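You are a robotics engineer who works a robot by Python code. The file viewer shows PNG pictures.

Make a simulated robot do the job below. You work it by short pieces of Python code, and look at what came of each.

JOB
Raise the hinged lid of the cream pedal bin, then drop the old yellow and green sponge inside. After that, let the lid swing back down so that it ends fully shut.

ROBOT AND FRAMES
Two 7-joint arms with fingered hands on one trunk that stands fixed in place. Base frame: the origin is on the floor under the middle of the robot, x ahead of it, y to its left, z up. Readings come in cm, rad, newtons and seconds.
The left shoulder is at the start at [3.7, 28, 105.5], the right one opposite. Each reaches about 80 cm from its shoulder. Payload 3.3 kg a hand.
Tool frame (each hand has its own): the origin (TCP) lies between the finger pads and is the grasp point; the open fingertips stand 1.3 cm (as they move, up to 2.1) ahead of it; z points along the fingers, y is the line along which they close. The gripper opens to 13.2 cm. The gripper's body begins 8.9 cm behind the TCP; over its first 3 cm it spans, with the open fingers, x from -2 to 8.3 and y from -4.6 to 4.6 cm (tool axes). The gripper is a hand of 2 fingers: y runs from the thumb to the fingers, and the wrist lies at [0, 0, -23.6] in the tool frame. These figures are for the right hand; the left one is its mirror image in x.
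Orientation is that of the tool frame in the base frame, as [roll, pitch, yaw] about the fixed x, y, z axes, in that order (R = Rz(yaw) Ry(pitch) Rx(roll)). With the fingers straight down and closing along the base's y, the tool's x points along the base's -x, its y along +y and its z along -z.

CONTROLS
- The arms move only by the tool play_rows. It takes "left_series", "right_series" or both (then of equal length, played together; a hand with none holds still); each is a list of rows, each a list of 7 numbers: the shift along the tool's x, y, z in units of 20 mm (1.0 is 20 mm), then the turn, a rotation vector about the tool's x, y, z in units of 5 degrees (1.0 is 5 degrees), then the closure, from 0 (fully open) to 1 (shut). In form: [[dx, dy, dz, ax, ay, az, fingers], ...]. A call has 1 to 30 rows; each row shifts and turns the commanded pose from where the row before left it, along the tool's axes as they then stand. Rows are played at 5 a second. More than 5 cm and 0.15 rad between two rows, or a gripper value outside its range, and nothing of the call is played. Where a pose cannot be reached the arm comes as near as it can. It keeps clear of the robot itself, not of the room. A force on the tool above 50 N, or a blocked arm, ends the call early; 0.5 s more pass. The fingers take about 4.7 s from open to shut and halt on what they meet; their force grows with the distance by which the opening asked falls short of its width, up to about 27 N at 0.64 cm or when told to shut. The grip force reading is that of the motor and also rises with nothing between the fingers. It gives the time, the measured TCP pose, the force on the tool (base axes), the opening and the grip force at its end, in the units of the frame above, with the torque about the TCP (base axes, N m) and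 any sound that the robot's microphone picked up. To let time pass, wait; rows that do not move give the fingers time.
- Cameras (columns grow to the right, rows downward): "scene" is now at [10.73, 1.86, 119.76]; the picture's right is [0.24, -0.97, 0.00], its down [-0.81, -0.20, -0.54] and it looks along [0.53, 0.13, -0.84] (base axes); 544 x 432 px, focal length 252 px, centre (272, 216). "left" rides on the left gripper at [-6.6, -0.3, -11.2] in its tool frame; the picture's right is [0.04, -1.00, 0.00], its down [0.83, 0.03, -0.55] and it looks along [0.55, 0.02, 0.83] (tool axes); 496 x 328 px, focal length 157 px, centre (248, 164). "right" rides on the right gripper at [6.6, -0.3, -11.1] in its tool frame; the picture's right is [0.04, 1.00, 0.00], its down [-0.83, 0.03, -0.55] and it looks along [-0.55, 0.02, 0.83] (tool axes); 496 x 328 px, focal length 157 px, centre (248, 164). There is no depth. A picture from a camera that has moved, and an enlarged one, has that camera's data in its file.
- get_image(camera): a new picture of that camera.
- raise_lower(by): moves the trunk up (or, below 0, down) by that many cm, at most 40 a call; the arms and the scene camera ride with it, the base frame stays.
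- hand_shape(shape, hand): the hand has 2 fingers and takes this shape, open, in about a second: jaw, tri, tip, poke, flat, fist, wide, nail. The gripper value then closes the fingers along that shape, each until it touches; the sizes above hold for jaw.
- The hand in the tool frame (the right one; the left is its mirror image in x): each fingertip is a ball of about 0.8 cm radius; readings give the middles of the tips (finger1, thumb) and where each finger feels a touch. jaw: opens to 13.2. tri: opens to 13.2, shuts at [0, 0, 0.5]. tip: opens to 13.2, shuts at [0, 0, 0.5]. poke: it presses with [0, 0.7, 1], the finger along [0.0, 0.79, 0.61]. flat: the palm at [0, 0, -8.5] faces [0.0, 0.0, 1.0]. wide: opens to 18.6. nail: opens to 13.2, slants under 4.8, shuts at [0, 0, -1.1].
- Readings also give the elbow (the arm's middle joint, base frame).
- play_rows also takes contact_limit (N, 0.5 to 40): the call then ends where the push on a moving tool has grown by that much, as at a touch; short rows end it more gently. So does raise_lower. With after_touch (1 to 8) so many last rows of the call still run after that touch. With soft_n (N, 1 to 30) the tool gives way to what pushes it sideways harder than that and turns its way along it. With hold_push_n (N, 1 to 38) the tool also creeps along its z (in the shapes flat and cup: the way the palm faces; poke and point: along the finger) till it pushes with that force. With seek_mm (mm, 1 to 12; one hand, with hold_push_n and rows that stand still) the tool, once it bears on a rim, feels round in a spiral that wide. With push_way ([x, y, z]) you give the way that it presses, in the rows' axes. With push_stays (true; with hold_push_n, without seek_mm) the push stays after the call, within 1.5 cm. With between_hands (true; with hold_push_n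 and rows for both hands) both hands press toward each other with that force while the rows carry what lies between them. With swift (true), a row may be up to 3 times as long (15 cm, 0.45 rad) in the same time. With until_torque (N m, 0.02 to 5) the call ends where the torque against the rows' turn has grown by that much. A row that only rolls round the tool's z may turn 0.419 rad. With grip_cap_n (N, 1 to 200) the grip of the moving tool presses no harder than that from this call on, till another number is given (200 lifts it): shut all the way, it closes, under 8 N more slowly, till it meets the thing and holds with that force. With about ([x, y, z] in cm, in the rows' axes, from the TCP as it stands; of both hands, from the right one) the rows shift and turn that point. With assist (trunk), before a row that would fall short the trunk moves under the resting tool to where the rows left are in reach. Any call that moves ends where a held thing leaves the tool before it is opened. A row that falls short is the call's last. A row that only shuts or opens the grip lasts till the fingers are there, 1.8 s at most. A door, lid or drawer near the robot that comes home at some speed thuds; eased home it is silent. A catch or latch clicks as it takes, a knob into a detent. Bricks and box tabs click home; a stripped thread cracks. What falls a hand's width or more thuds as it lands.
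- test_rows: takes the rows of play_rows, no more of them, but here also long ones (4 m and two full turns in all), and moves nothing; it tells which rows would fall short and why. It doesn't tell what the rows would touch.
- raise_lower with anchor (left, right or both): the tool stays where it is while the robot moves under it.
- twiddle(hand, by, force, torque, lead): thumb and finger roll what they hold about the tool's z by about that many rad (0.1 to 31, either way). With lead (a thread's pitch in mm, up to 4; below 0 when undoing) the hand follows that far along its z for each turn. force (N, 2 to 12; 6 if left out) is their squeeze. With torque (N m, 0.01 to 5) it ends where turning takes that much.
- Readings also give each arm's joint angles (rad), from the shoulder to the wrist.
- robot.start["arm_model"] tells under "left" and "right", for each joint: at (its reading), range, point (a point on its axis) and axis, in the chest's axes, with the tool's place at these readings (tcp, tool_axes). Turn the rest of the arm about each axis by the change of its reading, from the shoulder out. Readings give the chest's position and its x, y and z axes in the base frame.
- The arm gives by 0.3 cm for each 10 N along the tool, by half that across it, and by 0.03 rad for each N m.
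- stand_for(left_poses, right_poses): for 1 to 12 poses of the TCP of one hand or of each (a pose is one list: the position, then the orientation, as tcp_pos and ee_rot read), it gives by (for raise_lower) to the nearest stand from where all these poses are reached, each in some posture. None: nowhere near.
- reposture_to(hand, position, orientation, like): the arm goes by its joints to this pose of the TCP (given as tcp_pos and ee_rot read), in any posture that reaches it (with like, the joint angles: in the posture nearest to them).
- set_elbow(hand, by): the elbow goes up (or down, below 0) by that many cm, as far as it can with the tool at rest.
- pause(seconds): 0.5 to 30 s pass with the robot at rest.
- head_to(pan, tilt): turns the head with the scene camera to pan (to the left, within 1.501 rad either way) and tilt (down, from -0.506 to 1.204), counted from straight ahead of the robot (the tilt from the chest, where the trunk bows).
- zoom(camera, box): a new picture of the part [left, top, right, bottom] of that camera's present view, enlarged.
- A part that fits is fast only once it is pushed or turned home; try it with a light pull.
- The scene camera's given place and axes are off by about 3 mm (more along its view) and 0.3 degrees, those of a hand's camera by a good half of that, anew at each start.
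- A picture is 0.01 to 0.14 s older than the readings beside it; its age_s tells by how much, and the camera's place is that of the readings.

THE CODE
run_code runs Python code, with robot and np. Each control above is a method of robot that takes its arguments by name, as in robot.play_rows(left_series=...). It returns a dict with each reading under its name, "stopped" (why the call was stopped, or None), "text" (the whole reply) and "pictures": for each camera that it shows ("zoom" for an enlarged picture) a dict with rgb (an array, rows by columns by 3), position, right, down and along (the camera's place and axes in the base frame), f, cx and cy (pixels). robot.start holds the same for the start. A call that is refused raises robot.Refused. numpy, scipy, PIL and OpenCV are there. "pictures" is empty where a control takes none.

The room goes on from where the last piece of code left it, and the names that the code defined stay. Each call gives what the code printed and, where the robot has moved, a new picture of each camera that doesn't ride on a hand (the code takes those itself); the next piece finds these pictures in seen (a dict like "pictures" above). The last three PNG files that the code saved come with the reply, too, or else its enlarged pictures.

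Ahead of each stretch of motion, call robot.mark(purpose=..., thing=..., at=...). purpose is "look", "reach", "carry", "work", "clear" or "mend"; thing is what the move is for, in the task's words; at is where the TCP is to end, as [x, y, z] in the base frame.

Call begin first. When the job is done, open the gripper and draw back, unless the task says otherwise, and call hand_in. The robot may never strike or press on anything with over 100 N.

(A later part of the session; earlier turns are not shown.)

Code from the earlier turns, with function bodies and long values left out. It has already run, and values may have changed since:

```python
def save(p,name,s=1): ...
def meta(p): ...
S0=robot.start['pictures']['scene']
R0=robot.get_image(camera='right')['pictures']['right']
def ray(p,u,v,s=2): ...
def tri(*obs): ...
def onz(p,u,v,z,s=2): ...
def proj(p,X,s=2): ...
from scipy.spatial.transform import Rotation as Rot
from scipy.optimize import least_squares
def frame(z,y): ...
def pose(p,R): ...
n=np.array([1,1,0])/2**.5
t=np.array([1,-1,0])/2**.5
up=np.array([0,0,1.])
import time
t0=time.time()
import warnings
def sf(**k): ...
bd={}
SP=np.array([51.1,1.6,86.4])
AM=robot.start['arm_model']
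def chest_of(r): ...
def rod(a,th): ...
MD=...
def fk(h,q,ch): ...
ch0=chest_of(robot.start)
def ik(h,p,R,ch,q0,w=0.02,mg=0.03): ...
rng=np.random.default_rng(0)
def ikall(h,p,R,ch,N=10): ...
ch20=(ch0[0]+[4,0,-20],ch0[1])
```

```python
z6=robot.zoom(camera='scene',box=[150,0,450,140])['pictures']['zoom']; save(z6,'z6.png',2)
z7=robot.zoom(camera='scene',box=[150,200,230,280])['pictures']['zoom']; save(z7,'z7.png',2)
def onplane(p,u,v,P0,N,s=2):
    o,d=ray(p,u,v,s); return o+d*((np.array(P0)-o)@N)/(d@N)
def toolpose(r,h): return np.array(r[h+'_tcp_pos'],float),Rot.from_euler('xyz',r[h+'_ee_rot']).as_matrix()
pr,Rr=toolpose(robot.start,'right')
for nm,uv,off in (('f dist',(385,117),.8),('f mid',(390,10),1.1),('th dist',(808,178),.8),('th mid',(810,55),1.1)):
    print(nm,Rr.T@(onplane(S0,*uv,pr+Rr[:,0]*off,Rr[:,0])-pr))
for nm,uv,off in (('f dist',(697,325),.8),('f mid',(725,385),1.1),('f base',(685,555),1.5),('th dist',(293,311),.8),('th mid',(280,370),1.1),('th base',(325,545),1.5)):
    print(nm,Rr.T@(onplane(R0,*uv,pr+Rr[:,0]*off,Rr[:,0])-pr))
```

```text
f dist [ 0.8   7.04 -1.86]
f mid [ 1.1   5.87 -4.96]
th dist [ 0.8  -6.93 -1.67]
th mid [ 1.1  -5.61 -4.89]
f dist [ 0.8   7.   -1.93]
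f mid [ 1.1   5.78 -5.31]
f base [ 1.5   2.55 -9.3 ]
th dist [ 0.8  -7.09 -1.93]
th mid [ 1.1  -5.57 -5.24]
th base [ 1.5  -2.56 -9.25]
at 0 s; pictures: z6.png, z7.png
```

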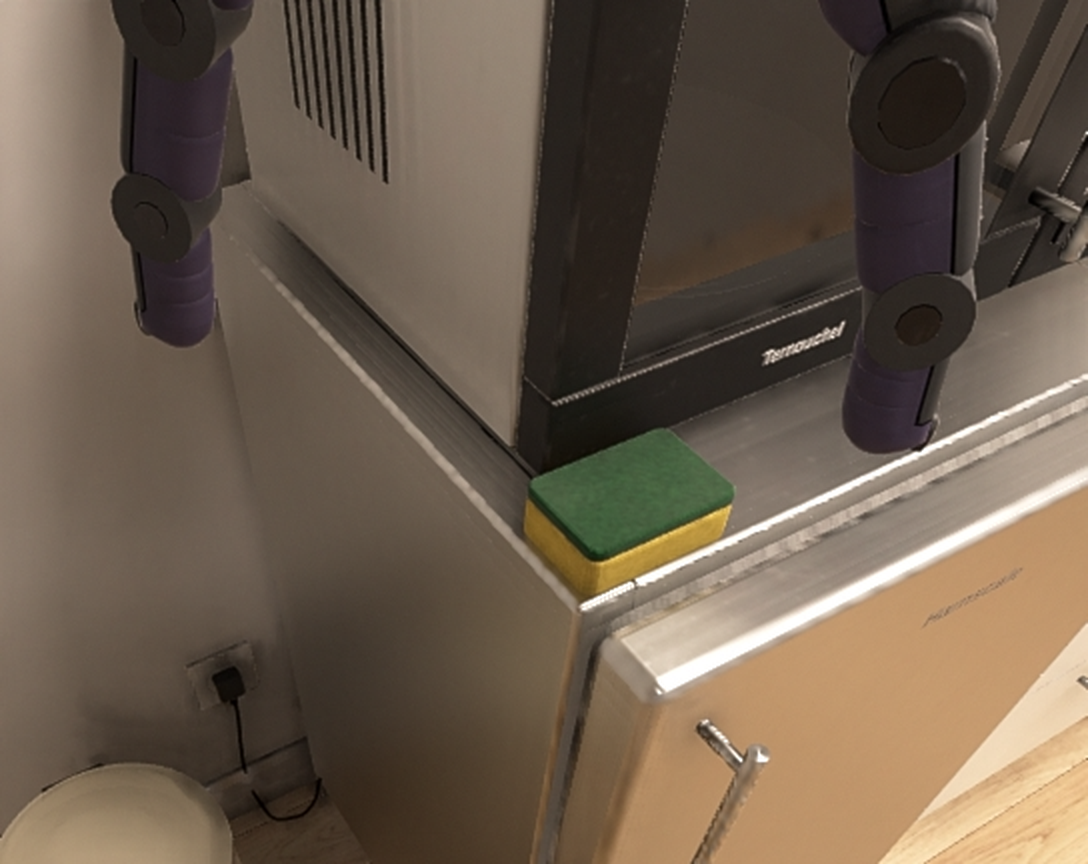

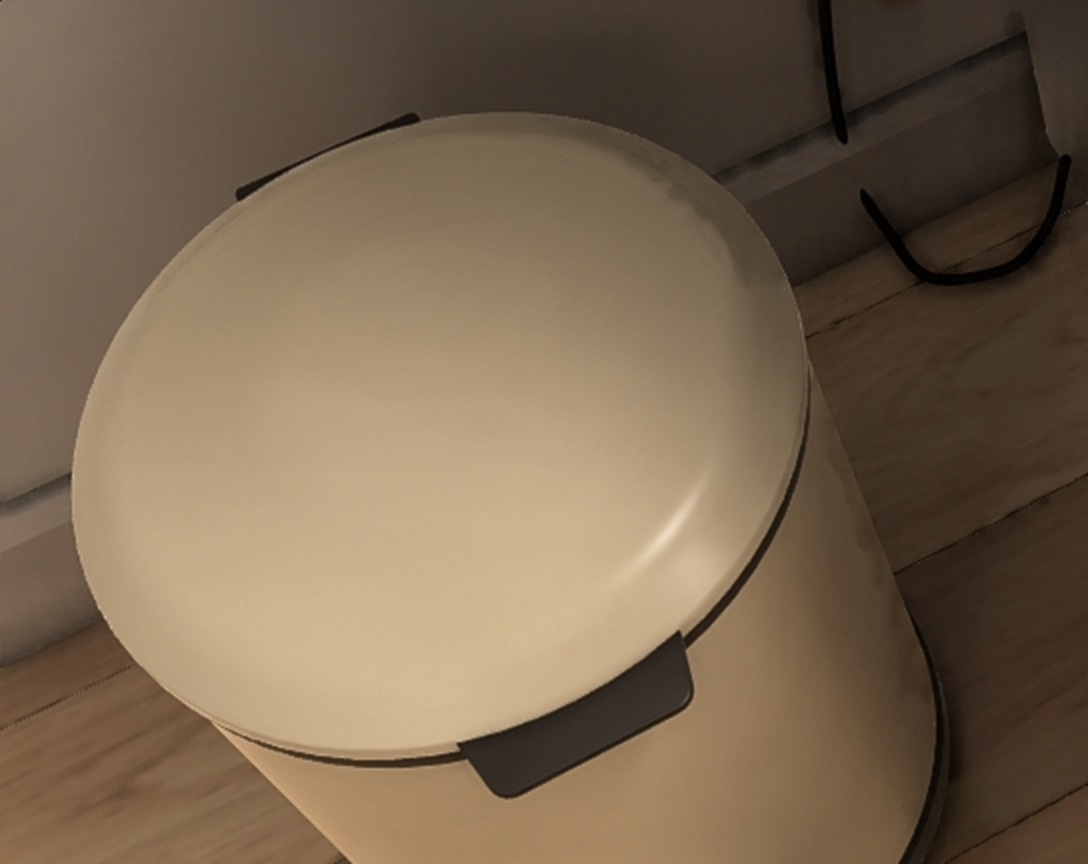

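```python
def spR(a,psi,tau,sg=-1):
    a,psi,tau=np.radians([a,psi,tau])
    yh=t*np.cos(psi)-n*np.sin(psi); nh=n*np.cos(psi)+t*np.sin(psi)
    y=yh*np.cos(tau)+up*np.sin(tau); u2=up*np.cos(tau)-yh*np.sin(tau)
    return frame(nh*np.cos(a)-u2*np.sin(a),sg*y)
seeds=[np.array(s) for s in ([2.1,-.3,-1.9,1.1,-1.4,0,-1],[1.2,-.2,-1.2,1.4,0,-1.9,2.9],[1.6,-.3,-1.5,1.2,-1.0,-1.2,-1.5],[1.6,-.3,-1.2,1.2,-1.0,-.5,-1.2])]
for dz,dx in ((0,0),(-10,1),(-15,2),(-20,3)):
    ch=(ch0[0]+[dx,0,dz],ch0[1])
    for a in (30,45,60):
        row=[]
        for psi,tau in ((10,5),(15,6),(20,7),(15,10),(20,10)):
            o=min([ik('left',SP,spR(a,psi,tau),ch,s,mg=0.05) for s in (seeds[0],seeds[3])],key=lambda o:o[1]+o[2]/3)
            row.append('%.1f/%.1f'%(o[1],o[2]))
        print(dz,a,row,o[0])
def lidR(phi,sg):
    phi=np.radians(phi); z=n*np.cos(phi)-up*np.sin(phi); return frame(z,sg*(n*np.sin(phi)+up*np.cos(phi)))
H=n*77.3+up*36
def lidpt(th,r,h):
    th=np.radians(th); return H+r*(-n*np.cos(th)+up*np.sin(th))+h*(n*np.sin(th)+up*np.cos(th))
for dz,dx in ((-10,1),(-15,2),(-20,3)):
  ch=(ch0[0]+[dx,0,dz],ch0[1])
  for sg in (1,):
    q=np.array([0.1,0.1,0,0.7,0,0,0])
    for th,phi in ((0,32),(25,40),(50,50),(75,60),(100,70)):
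        q,e1,e2=ik('left',lidpt(th,25.6,1.4),lidR(phi,sg),ch,q)
        print(dz,sg,th,q,round(e1,2),round(e2,1),fk('left',q,ch)[2][3])
```

```text
0 30 ['3.0/17.1', '2.4/14.1', '1.9/11.1', '2.3/13.0', '1.8/10.3'] [ 2.09 -0.35 -2.04  1.54 -1.42 -0.42 -0.76]
0 45 ['1.7/9.2', '1.1/6.2', '0.6/3.3', '0.8/4.5', '0.3/1.9'] [ 2.08 -0.35 -1.95  1.38 -1.42 -0.24 -0.92]
0 60 ['0.7/3.6', '0.2/1.2', '0.0/0.0', '0.0/0.0', '0.0/0.0'] [ 2.09 -0.26 -1.89  1.26 -1.33 -0.02 -1.15]
-10 30 ['2.8/15.0', '2.2/11.9', '1.6/8.8', '2.0/10.8', '1.4/7.9'] [ 2.41 -0.35 -1.96  1.6  -1.42 -0.15 -0.77]
-10 45 ['1.7/8.4', '1.1/5.4', '0.5/2.3', '0.7/3.5', '0.2/0.9'] [ 2.38 -0.35 -1.91  1.37 -1.42  0.04 -0.98]
-10 60 ['1.0/4.5', '0.4/2.0', '0.0/0.0', '0.0/0.0', '0.0/0.0'] [ 2.32 -0.27 -1.84  1.17 -1.42  0.21 -1.25]
-15 30 ['2.7/14.0', '2.0/10.8', '1.4/7.5', '1.8/9.5', '1.2/6.6'] [ 2.56 -0.35 -1.93  1.58 -1.42 -0.02 -0.82]
-15 45 ['1.7/8.3', '1.1/5.3', '0.4/2.1', '0.7/3.3', '0.1/0.7'] [ 2.52 -0.35 -1.9   1.33 -1.42  0.18 -1.05]
-15 60 ['1.1/5.3', '0.6/2.8', '0.1/0.4', '0.1/0.4', '0.0/0.0'] [ 2.46 -0.29 -1.88  1.1  -1.42  0.39 -1.31]
-20 30 ['2.6/13.2', '1.9/9.8', '1.3/6.4', '1.7/8.5', '1.1/5.4'] [ 2.69 -0.35 -1.91  1.53 -1.42  0.1  -0.9 ]
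-20 45 ['1.8/8.7', '1.2/5.6', '0.5/2.5', '0.7/3.6', '0.2/0.9'] [ 2.65 -0.35 -1.91  1.26 -1.42  0.32 -1.14]
-20 60 ['1.5/6.6', '0.9/4.2', '0.4/1.9', '0.4/1.8', '0.0/0.1'] [ 2.62 -0.35 -2.01  1.   -1.37  0.63 -1.38]
-10 1 0 [-0.06 -0.33  0.17  1.15  0.63  0.12  0.12] 0.0 0.0 [ 3.62 19.13 67.64]
-10 1 25 [-0.12 -0.33  0.06  1.79  0.8  -0.48 -0.26] 0.0 0.0 [ 1.93 18.78 67.88]
-10 1 50 [ 0.34 -0.28  0.24  1.89  1.32 -0.91 -0.98] 0.0 0.0 [14.74 20.69 68.95]
-10 1 75 [ 0.97 -0.15  0.69  1.39  1.44 -0.86 -1.4 ] 0.0 0.0 [28.72 25.6  78.78]
-10 1 100 [ 1.27  0.39  0.22  0.28  0.42 -1.13 -0.07] 0.0 0.0 [30.64 39.68 88.14]
-15 1 0 [-0.21 -0.33  0.04  1.48  0.7  -0.06  0.02] 0.0 0.0 [ 0.64 18.69 63.25]
-15 1 25 [-0.14 -0.37  0.01  2.02  0.94 -0.57 -0.49] 0.0 0.0 [ 2.54 17.47 63.4 ]
-15 1 50 [ 0.44 -0.37  0.32  2.06  1.44 -0.86 -1.3 ] 0.75 2.8 [17.8  18.29 65.63]
-15 1 75 [ 1.26 -0.27  1.04  1.56  1.44 -0.57 -1.79] 0.0 0.0 [32.9  22.74 80.72]
-15 1 100 [ 1.4   0.35  0.34  0.28  0.88 -1.11 -0.56] 0.0 0.0 [32.72 38.77 86.34]
-20 1 0 [-0.31 -0.37 -0.01  1.76  0.73 -0.17 -0.13] 0.0 0.0 [-0.96 17.42 59.35]
-20 1 25 [-0.1  -0.37 -0.09  2.22  1.21 -0.64 -0.78] 0.0 0.0 [ 4.63 17.22 58.39]
-20 1 50 [ 0.39 -0.37  0.26  2.21  1.44 -0.86 -1.34] 2.22 9.4 [17.65 18.13 60.17]
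-20 1 75 [ 1.48 -0.31  1.2   1.67  1.44 -0.39 -2.02] 0.0 0.0 [35.16 21.77 81.68]
-20 1 100 [ 1.56  0.35  0.39  0.21  1.13 -1.04 -0.82] 0.0 0.0 [33.96 38.97 85.56]
at 0 s; pictures: none, as the robot has not moved
```

```python
robot.mark(purpose='reach',thing='lid of the cream pedal bin',at=[33.0,33.5,38.0])
cur=robot.raise_lower(by=-11)
print(cur['text'])
def mkrows(p,R,poses,grips):
    rows=[]
    for (p2,R2),g in zip(poses,grips):
        rows.append([float(x) for x in np.r_[R.T@(p2-p)/2,np.degrees(Rot.from_matrix(R.T@R2).as_rotvec())/5,g]]); p,R=p2,R2
    return rows
def slerp(R0,R1,s): return R0@Rot.from_rotvec(s*Rot.from_matrix(R0.T@R1).as_rotvec()).as_matrix()
def ease(N,k=0.25):
    x=(np.arange(N)+.5)/N; v=np.minimum(1,np.minimum(x,1-x)/k); v=np.sin(v*np.pi/2); return np.cumsum(v)/v.sum()
def bez(P,s):
    P=[np.array(p,float) for p in P]
    while len(P)>1: P=[a+(b-a)*s for a,b in zip(P[:-1],P[1:])]
    return P[0]
def path(P,R0,R1,N,k=0.25):
    ss=np.linspace(0,1,300);pts=np.array([bez(P,s) for s in ss]);L=np.r_[0,np.cumsum(np.linalg.norm(np.diff(pts,axis=0),axis=1))]
    return [(bez(P,np.interp(s*L[-1],L,ss)),slerp(R0,R1,s)) for s in ease(N,k)]
def lidR2(phi,lean=15): return lidR(phi,1)@Rot.from_rotvec([0,-np.radians(lean),0]).as_matrix()
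print(lidR2(30)[:,2])
L1=robot.get_image(camera='left')['pictures']['left']; R1=robot.get_image(camera='right')['pictures']['right']
```

```text
time: 1.9
left_tcp_pos: [18.61, 21.34, 95.75]
left_ee_rot: [-3.136, 0.001, -3.139]
left_wrist_force: [-0.1, 0.1, 0.2]
left_moment: [0.05, -0.05, -0.01]
left_gripper_width: 13.2
left_gripper_force: 0.2
left_shape: jaw
left_fingertips: [[-0.05, 7.4, 0.45], [0.02, -7.47, 0.53]]
left_joint angles: [0.227, 2.559, 1.169, 2.239, -0.99, 1.381, -1.318]
left_elbow: [4.95, 41.92, 119.84]
right_tcp_pos: [28.02, 4.58, 98.52]
right_ee_rot: [-3.14, -0.003, -3.142]
right_wrist_force: [-0.1, 0.7, 0.6]
right_moment: [-0.04, 0.03, 0.03]
right_gripper_width: 13.18
right_gripper_force: 0.1
right_shape: jaw
right_fingertips: [[-0.02, 7.42, 0.52], [0.07, -7.38, 0.44]]
right_joint angles: [2.84, -0.335, -2.278, 0.977, 1.286, 1.73, -2.529]
right_elbow: [19.01, -16.25, 117.28]
trunk travel left (down, up): [-22.8, 53.3]
chest position: [3.74, 0.08, 94.55]
chest axes: [[0.9862, -0.0002, -0.1658], [0.0, 1.0, -0.0014], [0.1658, 0.0014, 0.9862]]
head pan, tilt: [0.244, 0.993]
[ 0.77  0.41 -0.48]
at 2 s; pictures: scene
```

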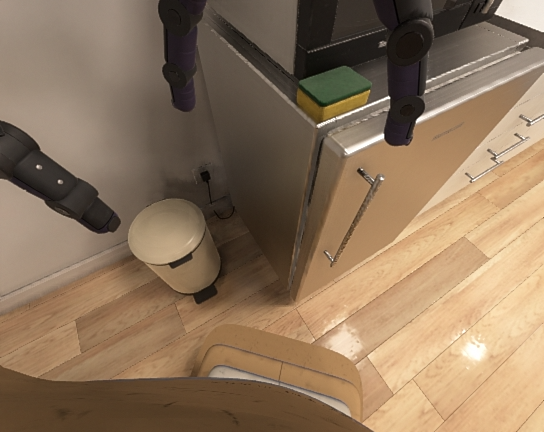

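```python
ch=chest_of(cur)
z8=robot.zoom(camera='scene',box=[285,55,385,135])['pictures']['zoom']; save(z8,'z8.png',2)
z9=robot.zoom(camera='scene',box=[115,190,235,310])['pictures']['zoom']; save(z9,'z9.png',2)
save(R1,'r1.png',2)
pl,Rl=toolpose(cur,'left'); pr,Rr=toolpose(cur,'right')
Rpre=lidR2(30); Ppre=lidpt(0,25.6+6,2.0)
print(Ppre)
PL=path([pl,[46,38,94],[44,42,62],Ppre],Rl,Rpre,28)
def sim(h,poses,q,step=3):
    q=np.array(q,float)
    for i,(p,R) in enumerate(poses):
        q,e1,e2=ik(h,p,R,ch,q,w=0.1,mg=0.02)
        if i%step==step-1 or i==len(poses)-1: print(i,p,q,round(e1,1),round(e2,1),fk(h,q,ch)[2][3])
    return q
sim('left',PL,cur['left_joint angles'])
rowsL=mkrows(pl,Rl,PL,np.minimum(1,np.arange(1,29)/22)*0.72)
print(robot.test_rows(left_series=rowsL)['text'])
PR=path([pr,[26,-28,98.5]],Rr,Rr,28)
sim('right',PR,cur['right_joint angles'],7)
rowsR=mkrows(pr,Rr,PR,[0]*28)
print(robot.test_rows(right_series=rowsR)['text'])
```

```text
[32.31 32.31 38.  ]
2 [21.33 23.02 95.46] [-0.02  2.55  1.41  2.2  -1.45  1.26 -1.61] 0.1 0.2 [ 10.58  41.98 119.5 ]
5 [28.05 27.33 93.52] [-0.02  2.55  1.15  2.19 -1.45  1.01 -1.91] 0.4 1.8 [ 11.22  42.16 119.26]
8 [34.86 32.12 88.35] [-0.19  2.55  1.02  2.19 -1.44  0.65 -2.07] 0.0 0.0 [ 15.76  42.3  117.67]
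11 [39.08 35.6  80.2 ] [-0.41  2.51  0.9   2.32 -1.36  0.21 -2.04] 0.0 0.0 [ 20.48  43.31 114.2 ]
14 [40.45 37.28 70.59] [-0.8   2.55  0.86  2.41 -1.43 -0.31 -1.9 ] 0.0 0.0 [ 27.37  42.51 107.16]
17 [39.69 37.37 60.75] [-1.13  2.55  0.7   2.34 -1.35 -0.81 -1.96] 1.2 5.6 [30.24 42.77 99.09]
20 [37.48 36.16 51.2 ] [-1.13  2.55  0.14  2.28 -0.22 -1.1  -2.85] 4.7 16.0 [29.64 43.97 98.25]
23 [34.48 34.04 42.8 ] [-1.13  2.55  0.1   2.25 -0.15 -0.95 -2.98] 11.1 28.3 [29.59 44.04 98.22]
26 [32.47 32.44 38.31] [-1.13  2.55  0.12  2.25 -0.19 -0.88 -2.98] 15.0 35.5 [29.61 44.01 98.23]
27 [32.31 32.31 38.  ] [-1.13  2.55  0.12  2.25 -0.19 -0.88 -2.98] 15.3 36.0 [29.61 44.01 98.24]
left hand would fall short: row 4, 6, 16, 17, 18, 19, 20, 21, 22, 23, 24, 25, 26, 27 (row 4: joint 2, 5 at its end (1 is at the shoulder); short by 1.2 cm and 0.017 rad; another posture of the arm reaches the last pose; with assist the robot looks for a place from which the rows are in reach)
left fingertips at the last pose, as now bent (base frame): [[35.2, 35.2, 44.3], [29.9, 30.0, 31.4]]
6 [27.63 -1.76 98.52] [ 2.95 -0.22 -2.45  1.18  1.45  1.63 -2.55] 0.4 1.8 [ 17.32 -19.85 119.78]
13 [ 27.01 -11.71  98.51] [ 2.95  0.05 -2.42  1.42  1.45  1.83 -2.56] 1.9 6.7 [ 17.69 -27.81 120.92]
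20 [ 26.39 -21.66  98.5 ] [ 2.95  0.37 -2.46  1.61  1.45  1.99 -2.61] 2.2 9.7 [ 17.26 -37.05 119.57]
27 [ 26.  -28.   98.5] [ 2.95  0.52 -2.55  1.65  1.45  1.99 -2.71] 4.2 14.5 [ 16.77 -41.31 117.87]
right hand would fall short: row 6, 7, 8, 9, 10, 11, 12, 13, 14, 15, 17, 18, 20, 22 (row 6: joint 1, 5 at its end (1 is at the shoulder); short by 0.8 cm and 0.0 rad; the last pose is in reach with the trunk moved by 5.0 cm; with assist the robot looks for a place from which the rows are in reach)
right fingertips at the last pose, as now bent (base frame): [[25.9, -20.8, 98.0], [25.9, -35.6, 98.0]]
at 2 s; pictures: scene, z8.png, z9.png, r1.png
```

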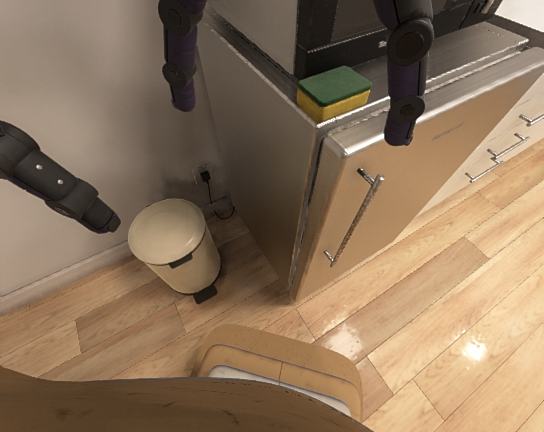

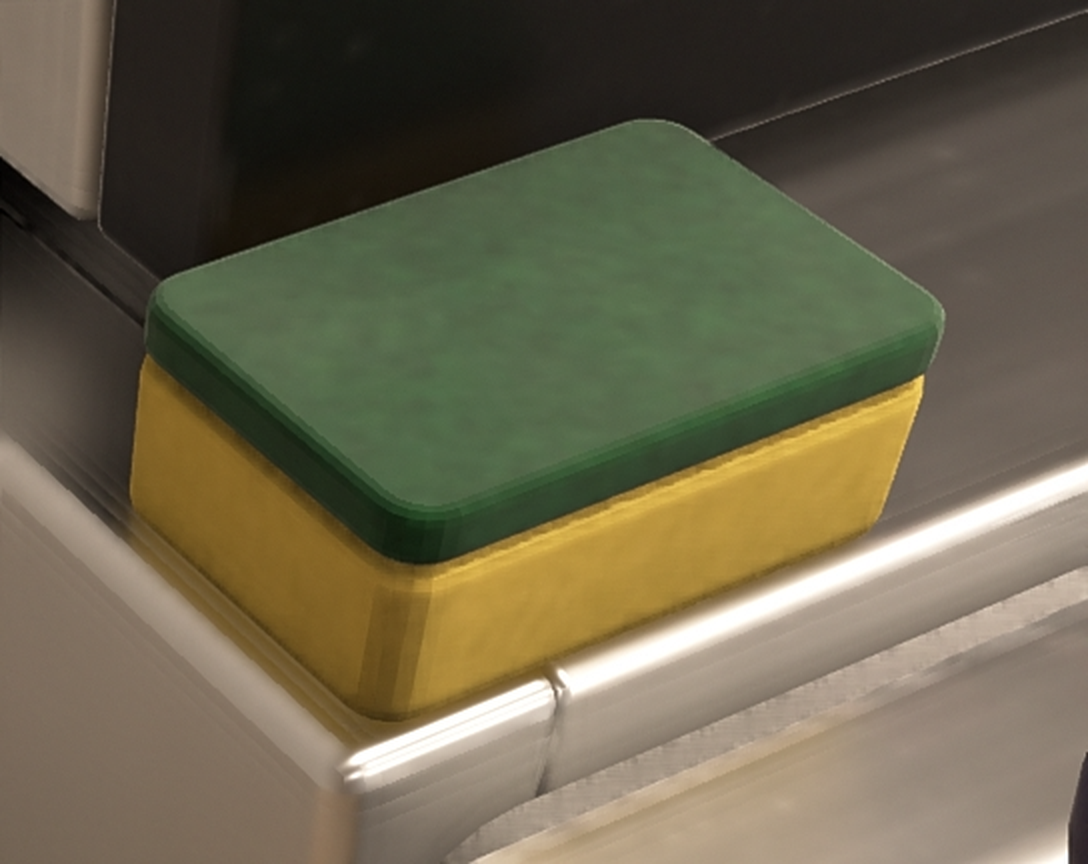

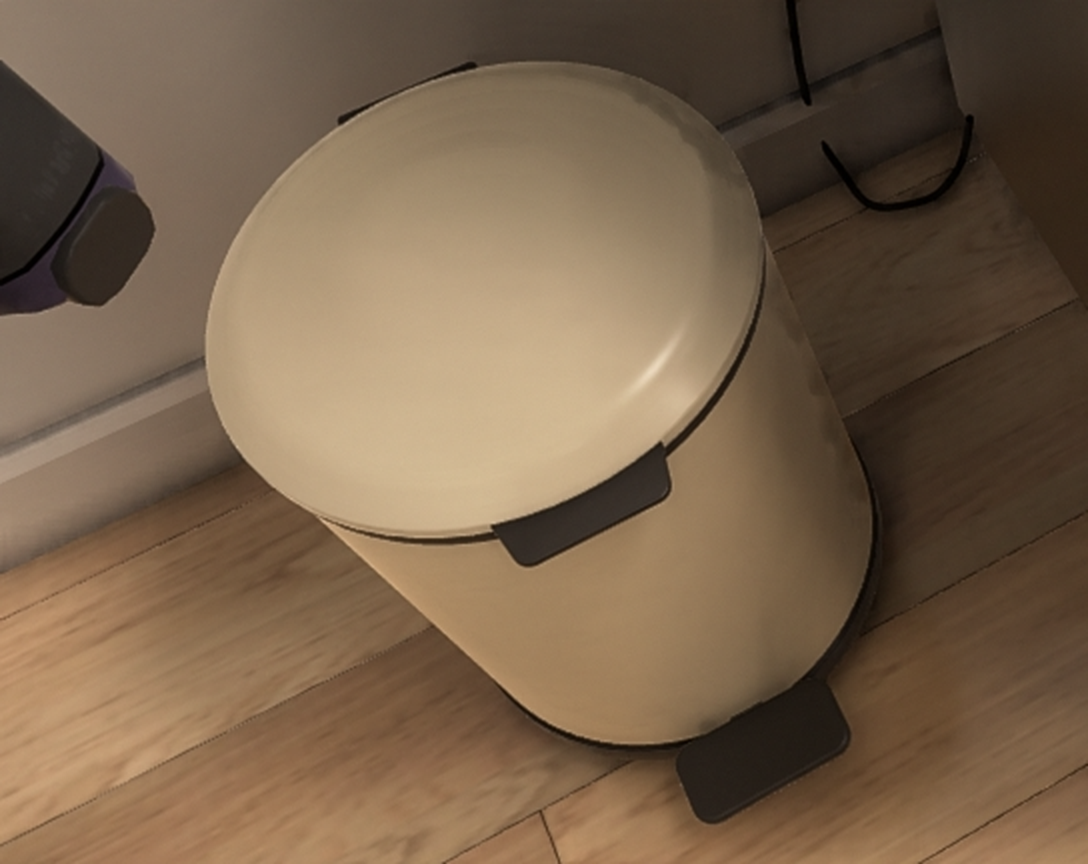

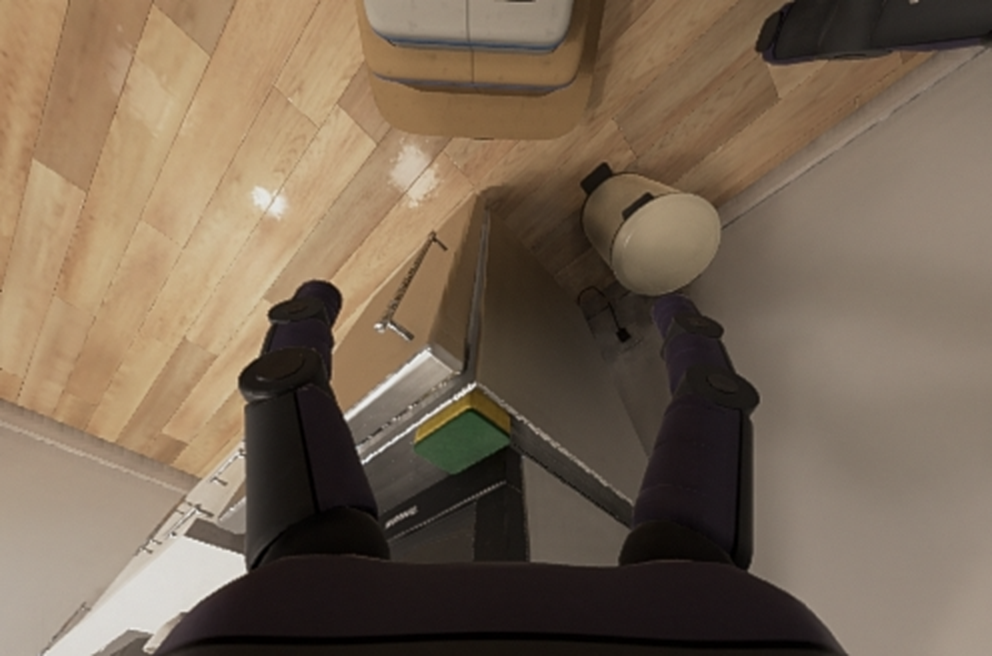

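```python
q0=np.array(cur['left_joint angles'])
for tgt,phi in (([31,34,42],30),([31,35,50],30),([32,38,62],35)):
  for seed in ([0,0.3,-0.5,1.3,0.3,0.2,0.3],[-0.2,0.7,-0.9,1.6,0.,0.5,0.3]):
    q1,e1,e2=ik('left',np.array(tgt),lidR2(phi),ch,np.array(seed))
    print(tgt,q1,round(e1,2),round(e2,2))
    out=[]
    for s in np.linspace(0,1,7):
        p,R,pts=fk('left',q0+(q1-q0)*s,ch); d=(np.array(tgt)-pl); d/=np.linalg.norm(d)
        out.append('%s d%.0f'%(np.round(p),np.linalg.norm(np.cross(p-pl,d))))
    print('   ',' '.join(out))
for end,pit in (([27,-26,86],0),([29,-26,88],15),([29,-24,90],20)):
    Re=Rot.from_rotvec([0,-np.radians(pit),0]).as_matrix()@Rr
    PR=path([pr,end],Rr,Re,14)
    sim('right',PR,cur['right_joint angles'],5)
    print(robot.test_rows(right_series=mkrows(pr,Rr,PR,[0]*14))['text'])
```

```text
[31, 34, 42] [-0.41  0.   -0.3   1.63  0.72 -0.03  0.37] 0.0 0.0
    [18. 21. 96.] d0 [27. 19. 99.] d9 [ 37.  24. 102.] d19 [46. 34. 97.] d29 [49. 44. 82.] d32 [44. 45. 60.] d22 [31. 34. 42.] d0
[31, 34, 42] [-0.39  0.05 -0.36  1.62  0.78 -0.05  0.41] 0.0 0.0
    [18. 21. 96.] d0 [27. 19. 99.] d9 [ 37.  23. 102.] d19 [46. 34. 97.] d29 [50. 44. 81.] d32 [44. 45. 60.] d22 [31. 34. 42.] d0
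[31, 35, 50] [-0.53  0.05 -0.32  2.03  0.77 -0.23  0.18] 0.0 0.0
    [18. 21. 96.] d0 [26. 19. 97.] d8 [34. 20. 98.] d16 [43. 27. 96.] d24 [47. 37. 85.] d26 [43. 41. 67.] d19 [31. 35. 50.] d0
[31, 35, 50] [-0.51  0.11 -0.39  2.03  0.85 -0.25  0.21] 0.0 0.0
    [18. 21. 96.] d0 [26. 19. 97.] d8 [35. 20. 99.] d16 [43. 27. 96.] d24 [47. 36. 86.] d27 [43. 41. 68.] d19 [31. 35. 50.] d0
[32, 38, 62] [-0.54 -0.37  0.12  2.48  0.29 -0.64 -0.1 ] 1.51 3.24
    [18. 21. 96.] d0 [26. 20. 96.] d7 [33. 20. 98.] d14 [40. 26. 98.] d20 [44. 35. 91.] d22 [41. 42. 76.] d16 [33. 38. 61.] d1
[32, 38, 62] [-0.54 -0.37  0.12  2.48  0.29 -0.64 -0.1 ] 1.51 3.24
    [18. 21. 96.] d0 [26. 20. 96.] d7 [33. 20. 98.] d14 [40. 26. 98.] d20 [44. 35. 91.] d22 [41. 42. 76.] d16 [33. 38. 61.] d1
4 [27.69 -5.39 94.44] [ 2.93 -0.22 -2.55  1.27  1.45  1.62 -2.63] 2.2 8.2 [ 18.03 -20.06 119.5 ]
9 [ 27.24 -18.69  88.99] [ 2.7   0.18 -2.47  1.5   1.45  1.99 -2.59] 6.1 20.5 [ 23.67 -31.45 116.99]
13 [ 27. -26.  86.] [ 2.67  0.39 -2.55  1.57  1.45  1.99 -2.71] 8.6 25.8 [ 23.75 -37.79 115.01]
right hand would fall short: row 3, 4, 5, 6, 7, 8, 9, 10, 11, 12, 13, 14 (row 3: joint 1, 5 at its end (1 is at the shoulder); short by 2.3 cm and 0.0 rad; another posture of the arm reaches the last pose; with assist the robot looks for a place from which the rows are in reach)
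right fingertips at the last pose, as now bent (base frame): [[27.0, -18.8, 85.5], [27.0, -33.6, 85.5]]
4 [28.34 -5.39 95.09] [ 2.95 -0.24 -2.55  1.23  1.45  1.65 -2.62] 2.5 9.6 [ 17.44 -19.64 119.65]
9 [ 28.77 -18.69  90.51] [ 2.8   0.13 -2.5   1.44  1.45  1.99 -2.62] 6.9 24.4 [ 21.5  -30.08 118.73]
13 [ 29. -26.  88.] [ 2.78  0.37 -2.55  1.5   1.45  1.99 -2.74] 9.9 31.4 [ 21.49 -37.06 117.11]
right hand would fall short: row 3, 4, 5, 6, 7, 8, 9, 10, 11, 12, 13, 14 (row 3: joint 1, 5 at its end (1 is at the shoulder); short by 2.6 cm and 0.017 rad; another posture of the arm reaches the last pose; with assist the robot looks for a place from which the rows are in reach)
right fingertips at the last pose, as now bent (base frame): [[29.1, -18.8, 87.5], [29.1, -33.6, 87.5]]
4 [28.34 -4.74 95.74] [ 2.95 -0.25 -2.55  1.21  1.45  1.64 -2.62] 2.3 9.5 [ 17.41 -19.3  119.56]
9 [ 28.77 -17.17  92.04] [ 2.85  0.08 -2.46  1.42  1.45  1.99 -2.56] 6.8 24.1 [ 20.15 -28.61 119.63]
13 [ 29. -24.  90.] [ 2.88  0.28 -2.55  1.5   1.45  1.99 -2.7 ] 9.5 30.7 [ 19.39 -34.72 119.2 ]
right hand would fall short: row 3, 4, 5, 6, 7, 8, 9, 10, 11, 12, 13, 14 (row 3: joint 1, 5 at its end (1 is at the shoulder); short by 2.3 cm and 0.035 rad; another posture of the arm reaches the last pose; with assist the robot looks for a place from which the rows are in reach)
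right fingertips at the last pose, as now bent (base frame): [[29.1, -16.8, 89.5], [29.1, -31.6, 89.5]]
at 2 s; pictures: scene
```

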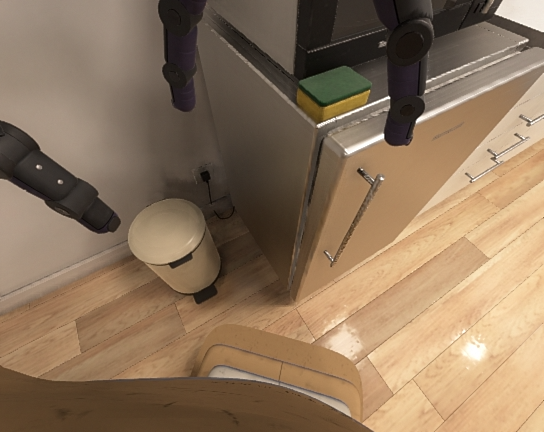

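```python
q1,e1,e2=ik('left',np.array([31,34,50]),lidR2(30),ch,np.array([-0.5,0.15,-0.4,2.0,0.8,-0.2,0.2])); print(q1,e1,e2, fk('left',q1,ch)[2])
for lean in (15,5):
  for sched in ([30,32,42,56,70],[30,30,35,48,65]):
    print(lean,sched)
    poses=path([[31,34,50],[30,31,38],lidpt(0,25.6,1.4)],lidR2(30),lidR2(30,lean),5)
    poses+=[(lidpt(th,25.6,1.4),lidR2(np.interp(th,[0,25,50,75,100],sched),lean)) for th in np.arange(4,101,4)]
    sim('left',poses,q1,5)
qr=np.array(cur['right_joint angles']); m=MD['right']
def fr(q):
    p,R,pts=fk('right',q,ch)
    return np.r_[q-qr,0.5*max(0,p[1]+22),0.5*max(0,pts[5][1]+20),0.5*max(0,p[0]-32),0.5*max(0,pts[5][0]-32)]
r=least_squares(fr,np.clip(qr,m['rg'][:,0]+.101,m['rg'][:,1]-.101),bounds=(m['rg'][:,0]+.1,m['rg'][:,1]-.1)); qr1=r.x
print(qr1,fk('right',qr1,ch))
```

```text
[-0.5   0.08 -0.4   2.02  0.86 -0.23  0.18] 1.6653647718830227e-06 1.0066146849905703e-05 [[  5.46  21.34  94.34]
 [  5.47  27.95  94.34]
 [  0.07  28.61  87.51]
 [-10.54  29.06  69.88]
 [  6.64  21.2   63.32]
 [ 12.69  24.34  61.42]
 [ 16.95  26.59  58.76]]
15 [30, 32, 42, 56, 70]
4 [36.56 36.56 37.4 ] [-0.16  0.05 -0.28  1.28  0.67 -0.01  0.53] 0.0 0.0 [-1.14 28.56 65.85]
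9 [37.99 37.99 46.07] [-0.27  0.14 -0.27  1.77  0.7  -0.35  0.35] 0.0 0.0 [-4.16 31.17 66.9 ]
14 [41.43 41.43 53.53] [-0.18  0.25 -0.14  2.07  0.62 -0.84  0.3 ] 0.0 0.0 [-1.59 34.8  66.79]
19 [46.47 46.47 58.87] [ 0.18  0.03  0.48  2.05 -0.23 -1.29  0.46] 0.0 0.0 [ 8.49 30.07 65.32]
24 [52.49 52.49 61.45] [ 0.65  0.11  0.7   1.64 -0.32 -1.54  0.29] 0.0 0.0 [20.86 33.06 69.99]
29 [58.78 58.78 60.97] [ 1.08  0.44  0.55  0.77 -0.21 -1.37  0.25] 0.0 0.0 [27.22 41.79 80.51]
15 [30, 30, 35, 48, 65]
4 [36.56 36.56 37.4 ] [-0.16  0.05 -0.28  1.28  0.67 -0.01  0.53] 0.0 0.0 [-1.14 28.56 65.85]
9 [37.99 37.99 46.07] [-0.27  0.13 -0.28  1.75  0.71 -0.31  0.35] 0.0 0.0 [-4.14 30.97 66.87]
14 [41.43 41.43 53.53] [-0.2   0.23 -0.18  2.03  0.68 -0.69  0.26] 0.0 0.0 [-2.21 34.09 66.79]
19 [46.47 46.47 58.87] [ 0.01  0.29  0.17  2.06  0.11 -1.11  0.56] 0.0 0.0 [ 3.83 36.7  66.47]
24 [52.49 52.49 61.45] [ 0.54  0.12  0.66  1.72 -0.44 -1.39  0.45] 0.0 0.0 [18.01 33.24 68.44]
29 [58.78 58.78 60.97] [ 0.97  0.42  0.57  0.92 -0.34 -1.34  0.37] 0.0 0.0 [25.87 41.18 78.08]
5 [30, 32, 42, 56, 70]
4 [36.56 36.56 37.4 ] [-0.07 -0.09 -0.23  1.2   0.83 -0.04  0.41] 0.0 0.0 [ 1.46 24.64 65.55]
9 [37.99 37.99 46.07] [-0.17 -0.03 -0.27  1.71  0.9  -0.35  0.13] 0.0 0.0 [-1.44 26.26 65.96]
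14 [41.43 41.43 53.53] [-0.03 -0.   -0.16  2.01  1.02 -0.78 -0.22] 0.0 0.0 [ 2.71 27.44 65.22]
19 [46.47 46.47 58.87] [ 0.42  0.01  0.07  1.92  1.45 -1.17 -0.89] 0.0 0.0 [15.66 28.37 66.92]
24 [52.49 52.49 61.45] [ 1.07 -0.08  0.71  1.4   1.43 -0.99 -1.45] 0.0 0.0 [29.74 27.57 78.02]
29 [58.78 58.78 60.97] [ 1.44  0.37  0.55  0.26  0.79 -0.98 -0.6 ] 0.0 0.0 [31.6  39.87 88.79]
5 [30, 30, 35, 48, 65]
4 [36.56 36.56 37.4 ] [-0.07 -0.09 -0.23  1.2   0.83 -0.04  0.41] 0.0 0.0 [ 1.46 24.64 65.55]
9 [37.99 37.99 46.07] [-0.17 -0.03 -0.27  1.69  0.91 -0.31  0.14] 0.0 0.0 [-1.46 26.19 65.97]
14 [41.43 41.43 53.53] [-0.07  0.01 -0.19  1.97  0.98 -0.65 -0.14] 0.0 0.0 [ 1.44 27.65 65.37]
19 [46.47 46.47 58.87] [ 0.24  0.09 -0.05  1.97  1.14 -1.07 -0.44] 0.0 0.0 [10.54 30.39 65.63]
24 [52.49 52.49 61.45] [ 0.62  0.2   0.13  1.61  1.07 -1.38 -0.52] 0.0 0.0 [20.57 34.23 70.08]
29 [58.78 58.78 60.97] [ 1.13  0.3   0.39  0.78  0.65 -1.25 -0.4 ] 0.0 0.0 [29.52 37.69 80.84]
[ 2.87  0.43 -2.47  1.88  1.32  1.91 -2.53] (array([ 20.28, -21.64,  96.24]), array([[-0.86,  0.07, -0.5 ],
       [ 0.12,  0.99, -0.07],
       [ 0.49, -0.12, -0.86]]), array([[  5.45, -21.49,  94.34],
       [  5.45, -28.1 ,  94.34],
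       [  8.83, -31.73, 101.53],
       [ 19.01, -38.62, 118.04],
       [ 33.84, -26.01, 113.42],
       [ 32.05, -19.99, 116.68],
       [ 29.31, -20.37, 111.92]]))
at 2 s; pictures: none, as the robot has not moved
```

```python
robot.mark(purpose='reach',thing='lid of the cream pedal bin',at=[31,34,50])
Rt=lidR2(30)
try:
    cur=robot.reposture_to(hand='left',position=[31,34,50],orientation=pose([0,0,0],Rt)[3:],like=[float(x) for x in q1])
    print(cur['text'])
    L2=robot.get_image(camera='left')['pictures']['left']; save(L2,'l2.png',2)
except robot.Refused as e: print('refused',e)
```

```text
refused it found no way there; nothing moved
at 2 s; pictures: scene
```

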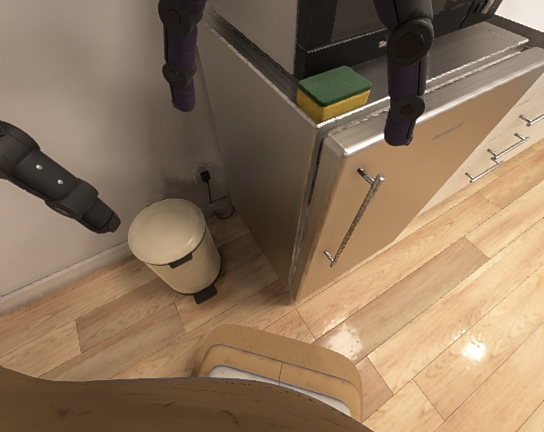

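```python
def jl(h,qa,qb,N=9):
    pa=fk(h,qa,ch)[0];pb=fk(h,qb,ch)[0];d=(pb-pa)/np.linalg.norm(pb-pa)
    for s in np.linspace(0,1,N):
        p,R,pts=fk(h,qa+(qb-qa)*s,ch)
        print('tcp',np.round(p),'dev %.0f'%np.linalg.norm(np.cross(p-pa,d)),'elb',np.round(pts[3]),'j5',np.round(pts[4]),'wr',np.round(pts[5]),'cam',np.round(p+R@[-7 if h=='left' else 7,0,-11]))
jl('left',q0,q1)
def jposes(h,qa,qb,N,r):
    p0,R0_=toolpose(r,h); pa,Ra,_=fk(h,qa,ch); out=[]
    for s in ease(N):
        p,R,_=fk(h,qa+(qb-qa)*s,ch); out.append((p+p0-pa,Rot.from_matrix(R@Ra.T@R0_).as_matrix()))
    return out
PR=jposes('right',qr,qr1,10,cur)
rowsR=mkrows(pr,Rr,PR,[0]*10)
print(robot.test_rows(right_series=rowsR)['text'])
PLj=jposes('left',q0,q1,30,cur)
print(robot.test_rows(left_series=mkrows(pl,Rl,PLj,[0]*30))['text'])
sim('left',PLj,q0)
```

```text
tcp [18. 21. 96.] dev 0 elb [  5.  42. 120.] j5 [ 12.  23. 121.] wr [ 18.  21. 120.] cam [ 25.  21. 107.]
tcp [24. 19. 97.] dev 6 elb [  8.  49. 114.] j5 [ 18.  33. 119.] wr [ 24.  30. 118.] cam [ 31.  25. 106.]
tcp [30. 19. 98.] dev 12 elb [  9.  54. 106.] j5 [ 23.  41. 113.] wr [ 29.  38. 112.] cam [ 36.  30. 103.]
tcp [37. 21. 99.] dev 18 elb [ 8. 57. 97.] j5 [ 25.  48. 103.] wr [ 31.  44. 103.] cam [39. 34. 96.]
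tcp [43. 27. 96.] dev 24 elb [ 6. 56. 88.] j5 [25. 50. 91.] wr [31. 47. 92.] cam [41. 37. 88.]
tcp [47. 34. 89.] dev 27 elb [ 2. 53. 79.] j5 [22. 48. 79.] wr [28. 46. 80.] cam [40. 38. 78.]
tcp [46. 40. 77.] dev 24 elb [-2. 47. 73.] j5 [17. 42. 69.] wr [24. 42. 70.] cam [37. 36. 69.]
tcp [41. 40. 62.] dev 15 elb [-7. 38. 70.] j5 [11. 32. 64.] wr [18. 34. 64.] cam [32. 31. 61.]
tcp [31. 34. 50.] dev 0 elb [-11.  29.  70.] j5 [ 7. 21. 63.] wr [13. 24. 61.] cam [26. 24. 56.]
every row is in reach
right fingertips at the last pose, as now bent (base frame): [[20.7, -14.2, 94.8], [19.7, -28.9, 96.5]]
left hand would fall short: row 19, 20, 21, 22, 23, 24, 25, 26, 27, 28, 29, 30 (row 19: joint 1, 5 at its end (1 is at the shoulder); short by 2.0 cm and 0.105 rad; another posture of the arm reaches the last pose; with assist the robot looks for a place from which the rows are in reach)
left fingertips at the last pose, as now bent (base frame): [[34.1, 37.1, 56.1], [28.7, 31.8, 43.2]]
2 [20.26 20.76 95.85] [ 0.17  2.45  1.14  2.24 -0.96  1.31 -1.28] 0.0 0.0 [  6.47  44.48 118.46]
5 [24.68 19.42 96.48] [ 0.03  2.19  1.09  2.21 -0.86  1.15 -1.15] 0.0 0.0 [  9.25  50.22 112.94]
8 [30.57 19.13 97.78] [-0.16  1.87  1.03  2.18 -0.65  0.96 -0.97] 0.0 0.0 [ 10.31  55.03 104.3 ]
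11 [36.94 21.64 98.36] [-0.36  1.6   0.9   2.15 -0.32  0.77 -0.77] 0.0 0.0 [ 8.59 56.98 96.22]
14 [42.9  27.19 96.  ] [-0.51  1.45  0.58  2.12  0.19  0.58 -0.52] 0.0 0.0 [ 6.16 57.05 91.44]
17 [46.71 34.23 88.96] [-0.26  1.19  0.03  2.09  0.43  0.37 -0.33] 0.0 0.0 [ 3.61 54.98 83.3 ]
20 [46.48 39.82 77.24] [-0.3   0.81 -0.11  2.06  0.53  0.17 -0.17] 0.0 0.0 [-1.18 48.75 74.87]
23 [41.35 40.77 63.29] [-0.39  0.44 -0.22  2.04  0.64 -0.02 -0.01] 0.0 0.0 [-6.3  39.7  70.27]
26 [34.27 36.83 53.01] [-0.48  0.14 -0.3   2.02  0.74 -0.17  0.12] 0.0 0.0 [-9.79 31.17 69.59]
29 [31.15 34.16 49.8 ] [-0.52  0.03 -0.34  2.02  0.78 -0.23  0.16] 0.0 0.0 [-10.82  27.8   70.03]
at 2 s; pictures: scene
```

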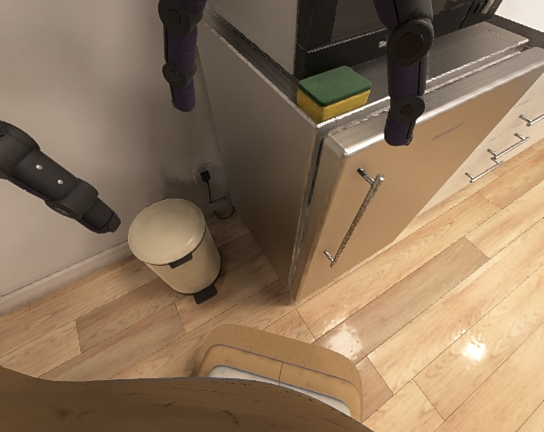

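```python
m=MD['left']
qpre,e1,e2=ik('left',Ppre,Rpre,ch,np.array([-0.3,0.15,-0.4,1.5,0.8,0,0.4])); print(qpre,e1,e2)
def cost(qm,parts=False):
    P=[];Rs=[];W=[]
    for qa,qb in ((q0,qm),(qm,qpre)):
        for s in np.linspace(0,1,7)[:-1]:
            p,R,pts=fk('left',qa+(qb-qa)*s,ch);P.append(p);Rs.append(R);W.append(pts[5])
    P.append(Ppre);Rs.append(Rpre);W.append(Ppre-23.6*Rpre[:,2]);P=np.array(P);W=np.array(W)
    L=np.linalg.norm(np.diff(P,axis=0),axis=1).sum(); LW=np.linalg.norm(np.diff(W,axis=0),axis=1).sum()
    A=sum(np.linalg.norm(Rot.from_matrix(a.T@b).as_rotvec()) for a,b in zip(Rs[:-1],Rs[1:]))
    pen=(np.maximum(0,np.r_[18,20,22,24,25,25,25,25,25,25,25,25,25]-P[:,0])**2).sum()+(np.maximum(0,np.r_[21,22,23,24,25,26,26,26,26,26,26,26,26]-P[:,1])**2).sum()+np.maximum(0,55-P[6,2])**2
    if parts: return L,LW,A,pen
    return L+0.3*LW+10*A+pen
from scipy.optimize import minimize
b=[(lo+.1,hi-.1) for lo,hi in m['rg']]; b[1]=(0,0.85)
r=minimize(cost,q0+(q1-q0)*.75,bounds=b,method='L-BFGS-B',options=dict(maxiter=60)); qm=r.x
print(qm,cost(qm,True)); jl('left',q0,qm,7); jl('left',qm,qpre,5)
```

```text
[-0.26 -0.   -0.39  1.34  0.8   0.04  0.5 ] 1.2954717848941924e-05 2.0004466878560864e-05
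[-0.81  0.    0.31  2.21 -0.43  1.01 -0.5 ] (np.float64(65.13302730986862), np.float64(103.08001663834544), np.float64(4.973613396440262), np.float64(0.23289459304357138))
tcp [18. 21. 96.] dev 0 elb [  5.  42. 120.] j5 [ 12.  23. 121.] wr [ 18.  21. 120.] cam [ 25.  21. 107.]
tcp [21. 22. 95.] dev 2 elb [  9.  51. 112.] j5 [ 19.  35. 118.] wr [ 25.  33. 116.] cam [ 29.  28. 103.]
tcp [23. 23. 93.] dev 3 elb [  9.  57. 100.] j5 [ 23.  45. 108.] wr [ 29.  42. 106.] cam [31. 33. 95.]
tcp [25. 24. 90.] dev 4 elb [ 4. 56. 88.] j5 [22. 50. 94.] wr [28. 47. 92.] cam [30. 35. 85.]
tcp [26. 25. 87.] dev 3 elb [-3. 51. 78.] j5 [17. 50. 81.] wr [23. 47. 79.] cam [26. 33. 77.]
tcp [26. 26. 83.] dev 2 elb [-11.  41.  74.] j5 [ 8. 44. 71.] wr [14. 42. 69.] cam [21. 29. 71.]
tcp [25. 27. 78.] dev 0 elb [-17.  29.  76.] j5 [ 0. 34. 67.] wr [ 7. 33. 65.] cam [17. 24. 69.]
tcp [25. 27. 78.] dev 0 elb [-17.  29.  76.] j5 [ 0. 34. 67.] wr [ 7. 33. 65.] cam [17. 24. 69.]
tcp [31. 30. 68.] dev 5 elb [-14.  28.  73.] j5 [ 3. 31. 62.] wr [ 9. 31. 59.] cam [21. 24. 62.]
tcp [35. 31. 56.] dev 6 elb [-11.  28.  70.] j5 [ 5. 27. 58.] wr [11. 28. 55.] cam [25. 23. 55.]
tcp [35. 31. 45.] dev 4 elb [-8. 27. 68.] j5 [ 7. 23. 55.] wr [13. 25. 52.] cam [27. 22. 49.]
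tcp [32. 32. 38.] dev 0 elb [-4. 27. 67.] j5 [ 9. 20. 53.] wr [14. 23. 49.] cam [27. 22. 44.]
at 2 s; pictures: none, as the robot has not moved
```

```python
def dev(qa,qb):
    pa=fk('left',qa,ch)[0];pb=fk('left',qb,ch)[0];d=(pb-pa)/np.linalg.norm(pb-pa)
    return max(np.linalg.norm(np.cross(fk('left',qa+(qb-qa)*s,ch)[0]-pa,d)) for s in (.4,.5,.6,.7))
cands=[]
for j2max,wA in ((0.9,25),(0.6,25),(1.1,40)):
    def c2(q):
        L,LW,A,pen=cost(q,True); return L+0.5*LW+wA*A+pen+max(0,dev(q0,q)-12)**2
    b[1]=(0,j2max)
    r=minimize(c2,q0+(q1-q0)*.8,bounds=b,method='L-BFGS-B',options=dict(maxiter=50)); qm=r.x; cands.append(qm)
    print(qm,np.array(cost(qm,True))); jl('left',q0,qm,5); jl('left',qm,qpre,4)
    pa,Ra,_=fk('left',q0,ch)
    PS=[fk('left',q,ch)[:2] for q in list(np.linspace(q0,qm,17)[1:])+list(np.linspace(qm,qpre,15)[1:])]
    print(robot.test_rows(left_series=mkrows(pl,Rl,PS,[0]*30))['text'])
```

```text
[-0.8   0.    0.38  2.24 -0.49  0.99 -0.5 ] [ 65.45 102.64   4.96   0.26]
tcp [18. 21. 96.] dev 0 elb [  5.  42. 120.] j5 [ 12.  23. 121.] wr [ 18.  21. 120.] cam [ 25.  21. 107.]
tcp [22. 22. 94.] dev 3 elb [  9.  55. 106.] j5 [ 21.  40. 114.] wr [ 27.  38. 112.] cam [ 31.  30. 100.]
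tcp [24. 24. 90.] dev 4 elb [ 4. 56. 88.] j5 [22. 50. 95.] wr [28. 47. 93.] cam [30. 35. 86.]
tcp [26. 25. 85.] dev 3 elb [-7. 47. 76.] j5 [13. 48. 77.] wr [19. 45. 75.] cam [23. 32. 74.]
tcp [25. 27. 79.] dev 0 elb [-17.  29.  76.] j5 [ 0. 35. 68.] wr [ 7. 34. 66.] cam [17. 24. 69.]
tcp [25. 27. 79.] dev 0 elb [-17.  29.  76.] j5 [ 0. 35. 68.] wr [ 7. 34. 66.] cam [17. 24. 69.]
tcp [33. 31. 64.] dev 6 elb [-13.  28.  72.] j5 [ 4. 31. 61.] wr [10. 31. 58.] cam [23. 24. 60.]
tcp [35. 32. 49.] dev 5 elb [-9. 28. 69.] j5 [ 7. 25. 56.] wr [13. 27. 53.] cam [26. 23. 51.]
tcp [32. 32. 38.] dev 0 elb [-4. 27. 67.] j5 [ 9. 20. 53.] wr [14. 23. 49.] cam [27. 22. 44.]
left hand would fall short: row 30 (row 30: the arm would meet the robot's body; short by 1.7 cm and 0.087 rad; another posture of the arm reaches the last pose; with assist the robot looks for a place from which the rows are in reach)
left fingertips at the last pose, as now bent (base frame): [[35.2, 35.2, 44.3], [29.9, 30.0, 31.4]]
[-0.8   0.    0.38  2.24 -0.49  0.99 -0.5 ] [ 65.45 102.64   4.96   0.26]
tcp [18. 21. 96.] dev 0 elb [  5.  42. 120.] j5 [ 12.  23. 121.] wr [ 18.  21. 120.] cam [ 25.  21. 107.]
tcp [22. 22. 94.] dev 3 elb [  9.  55. 106.] j5 [ 21.  40. 114.] wr [ 27.  38. 112.] cam [ 31.  30. 100.]
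tcp [24. 24. 90.] dev 4 elb [ 4. 56. 88.] j5 [22. 50. 95.] wr [28. 47. 93.] cam [30. 35. 86.]
tcp [26. 25. 85.] dev 3 elb [-7. 47. 76.] j5 [13. 48. 77.] wr [19. 45. 75.] cam [23. 32. 74.]
tcp [25. 27. 79.] dev 0 elb [-17.  29.  76.] j5 [ 0. 35. 68.] wr [ 7. 34. 66.] cam [17. 24. 69.]
tcp [25. 27. 79.] dev 0 elb [-17.  29.  76.] j5 [ 0. 35. 68.] wr [ 7. 34. 66.] cam [17. 24. 69.]
tcp [33. 31. 64.] dev 6 elb [-13.  28.  72.] j5 [ 4. 31. 61.] wr [10. 31. 58.] cam [23. 24. 60.]
tcp [35. 32. 49.] dev 5 elb [-9. 28. 69.] j5 [ 7. 25. 56.] wr [13. 27. 53.] cam [26. 23. 51.]
tcp [32. 32. 38.] dev 0 elb [-4. 27. 67.] j5 [ 9. 20. 53.] wr [14. 23. 49.] cam [27. 22. 44.]
left hand would fall short: row 30 (row 30: the arm would meet the robot's body; short by 1.7 cm and 0.087 rad; another posture of the arm reaches the last pose; with assist the robot looks for a place from which the rows are in reach)
left fingertips at the last pose, as now bent (base frame): [[35.2, 35.2, 44.3], [29.9, 30.0, 31.4]]
[-0.82  0.02  0.41  2.24 -0.52  0.96 -0.5 ] [ 65.52 103.15   4.95   0.29]
tcp [18. 21. 96.] dev 0 elb [  5.  42. 120.] j5 [ 12.  23. 121.] wr [ 18.  21. 120.] cam [ 25.  21. 107.]
tcp [22. 22. 94.] dev 3 elb [  9.  54. 106.] j5 [ 21.  40. 114.] wr [ 27.  37. 112.] cam [ 31.  30. 100.]
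tcp [25. 24. 90.] dev 4 elb [ 5. 56. 88.] j5 [22. 50. 96.] wr [28. 47. 93.] cam [30. 35. 86.]
tcp [26. 25. 84.] dev 3 elb [-7. 47. 76.] j5 [13. 49. 77.] wr [19. 46. 75.] cam [23. 32. 74.]
tcp [25. 27. 78.] dev 0 elb [-17.  30.  76.] j5 [-0. 36. 69.] wr [ 6. 35. 66.] cam [16. 25. 69.]
tcp [25. 27. 78.] dev 0 elb [-17.  30.  76.] j5 [-0. 36. 69.] wr [ 6. 35. 66.] cam [16. 25. 69.]
tcp [33. 32. 64.] dev 6 elb [-13.  29.  72.] j5 [ 3. 32. 61.] wr [10. 32. 59.] cam [23. 25. 60.]
tcp [35. 32. 49.] dev 5 elb [-9. 28. 69.] j5 [ 7. 25. 56.] wr [12. 27. 53.] cam [26. 23. 51.]
tcp [32. 32. 38.] dev 0 elb [-4. 27. 67.] j5 [ 9. 20. 53.] wr [14. 23. 49.] cam [27. 22. 44.]
left hand would fall short: row 29 (row 29: the arm would meet the robot's body; short by 2.0 cm and 0.087 rad; another posture of the arm reaches the last pose; with assist the robot looks for a place from which the rows are in reach)
left fingertips at the last pose, as now bent (base frame): [[35.2, 35.2, 44.3], [29.9, 30.0, 31.4]]
at 2 s; pictures: scene
```

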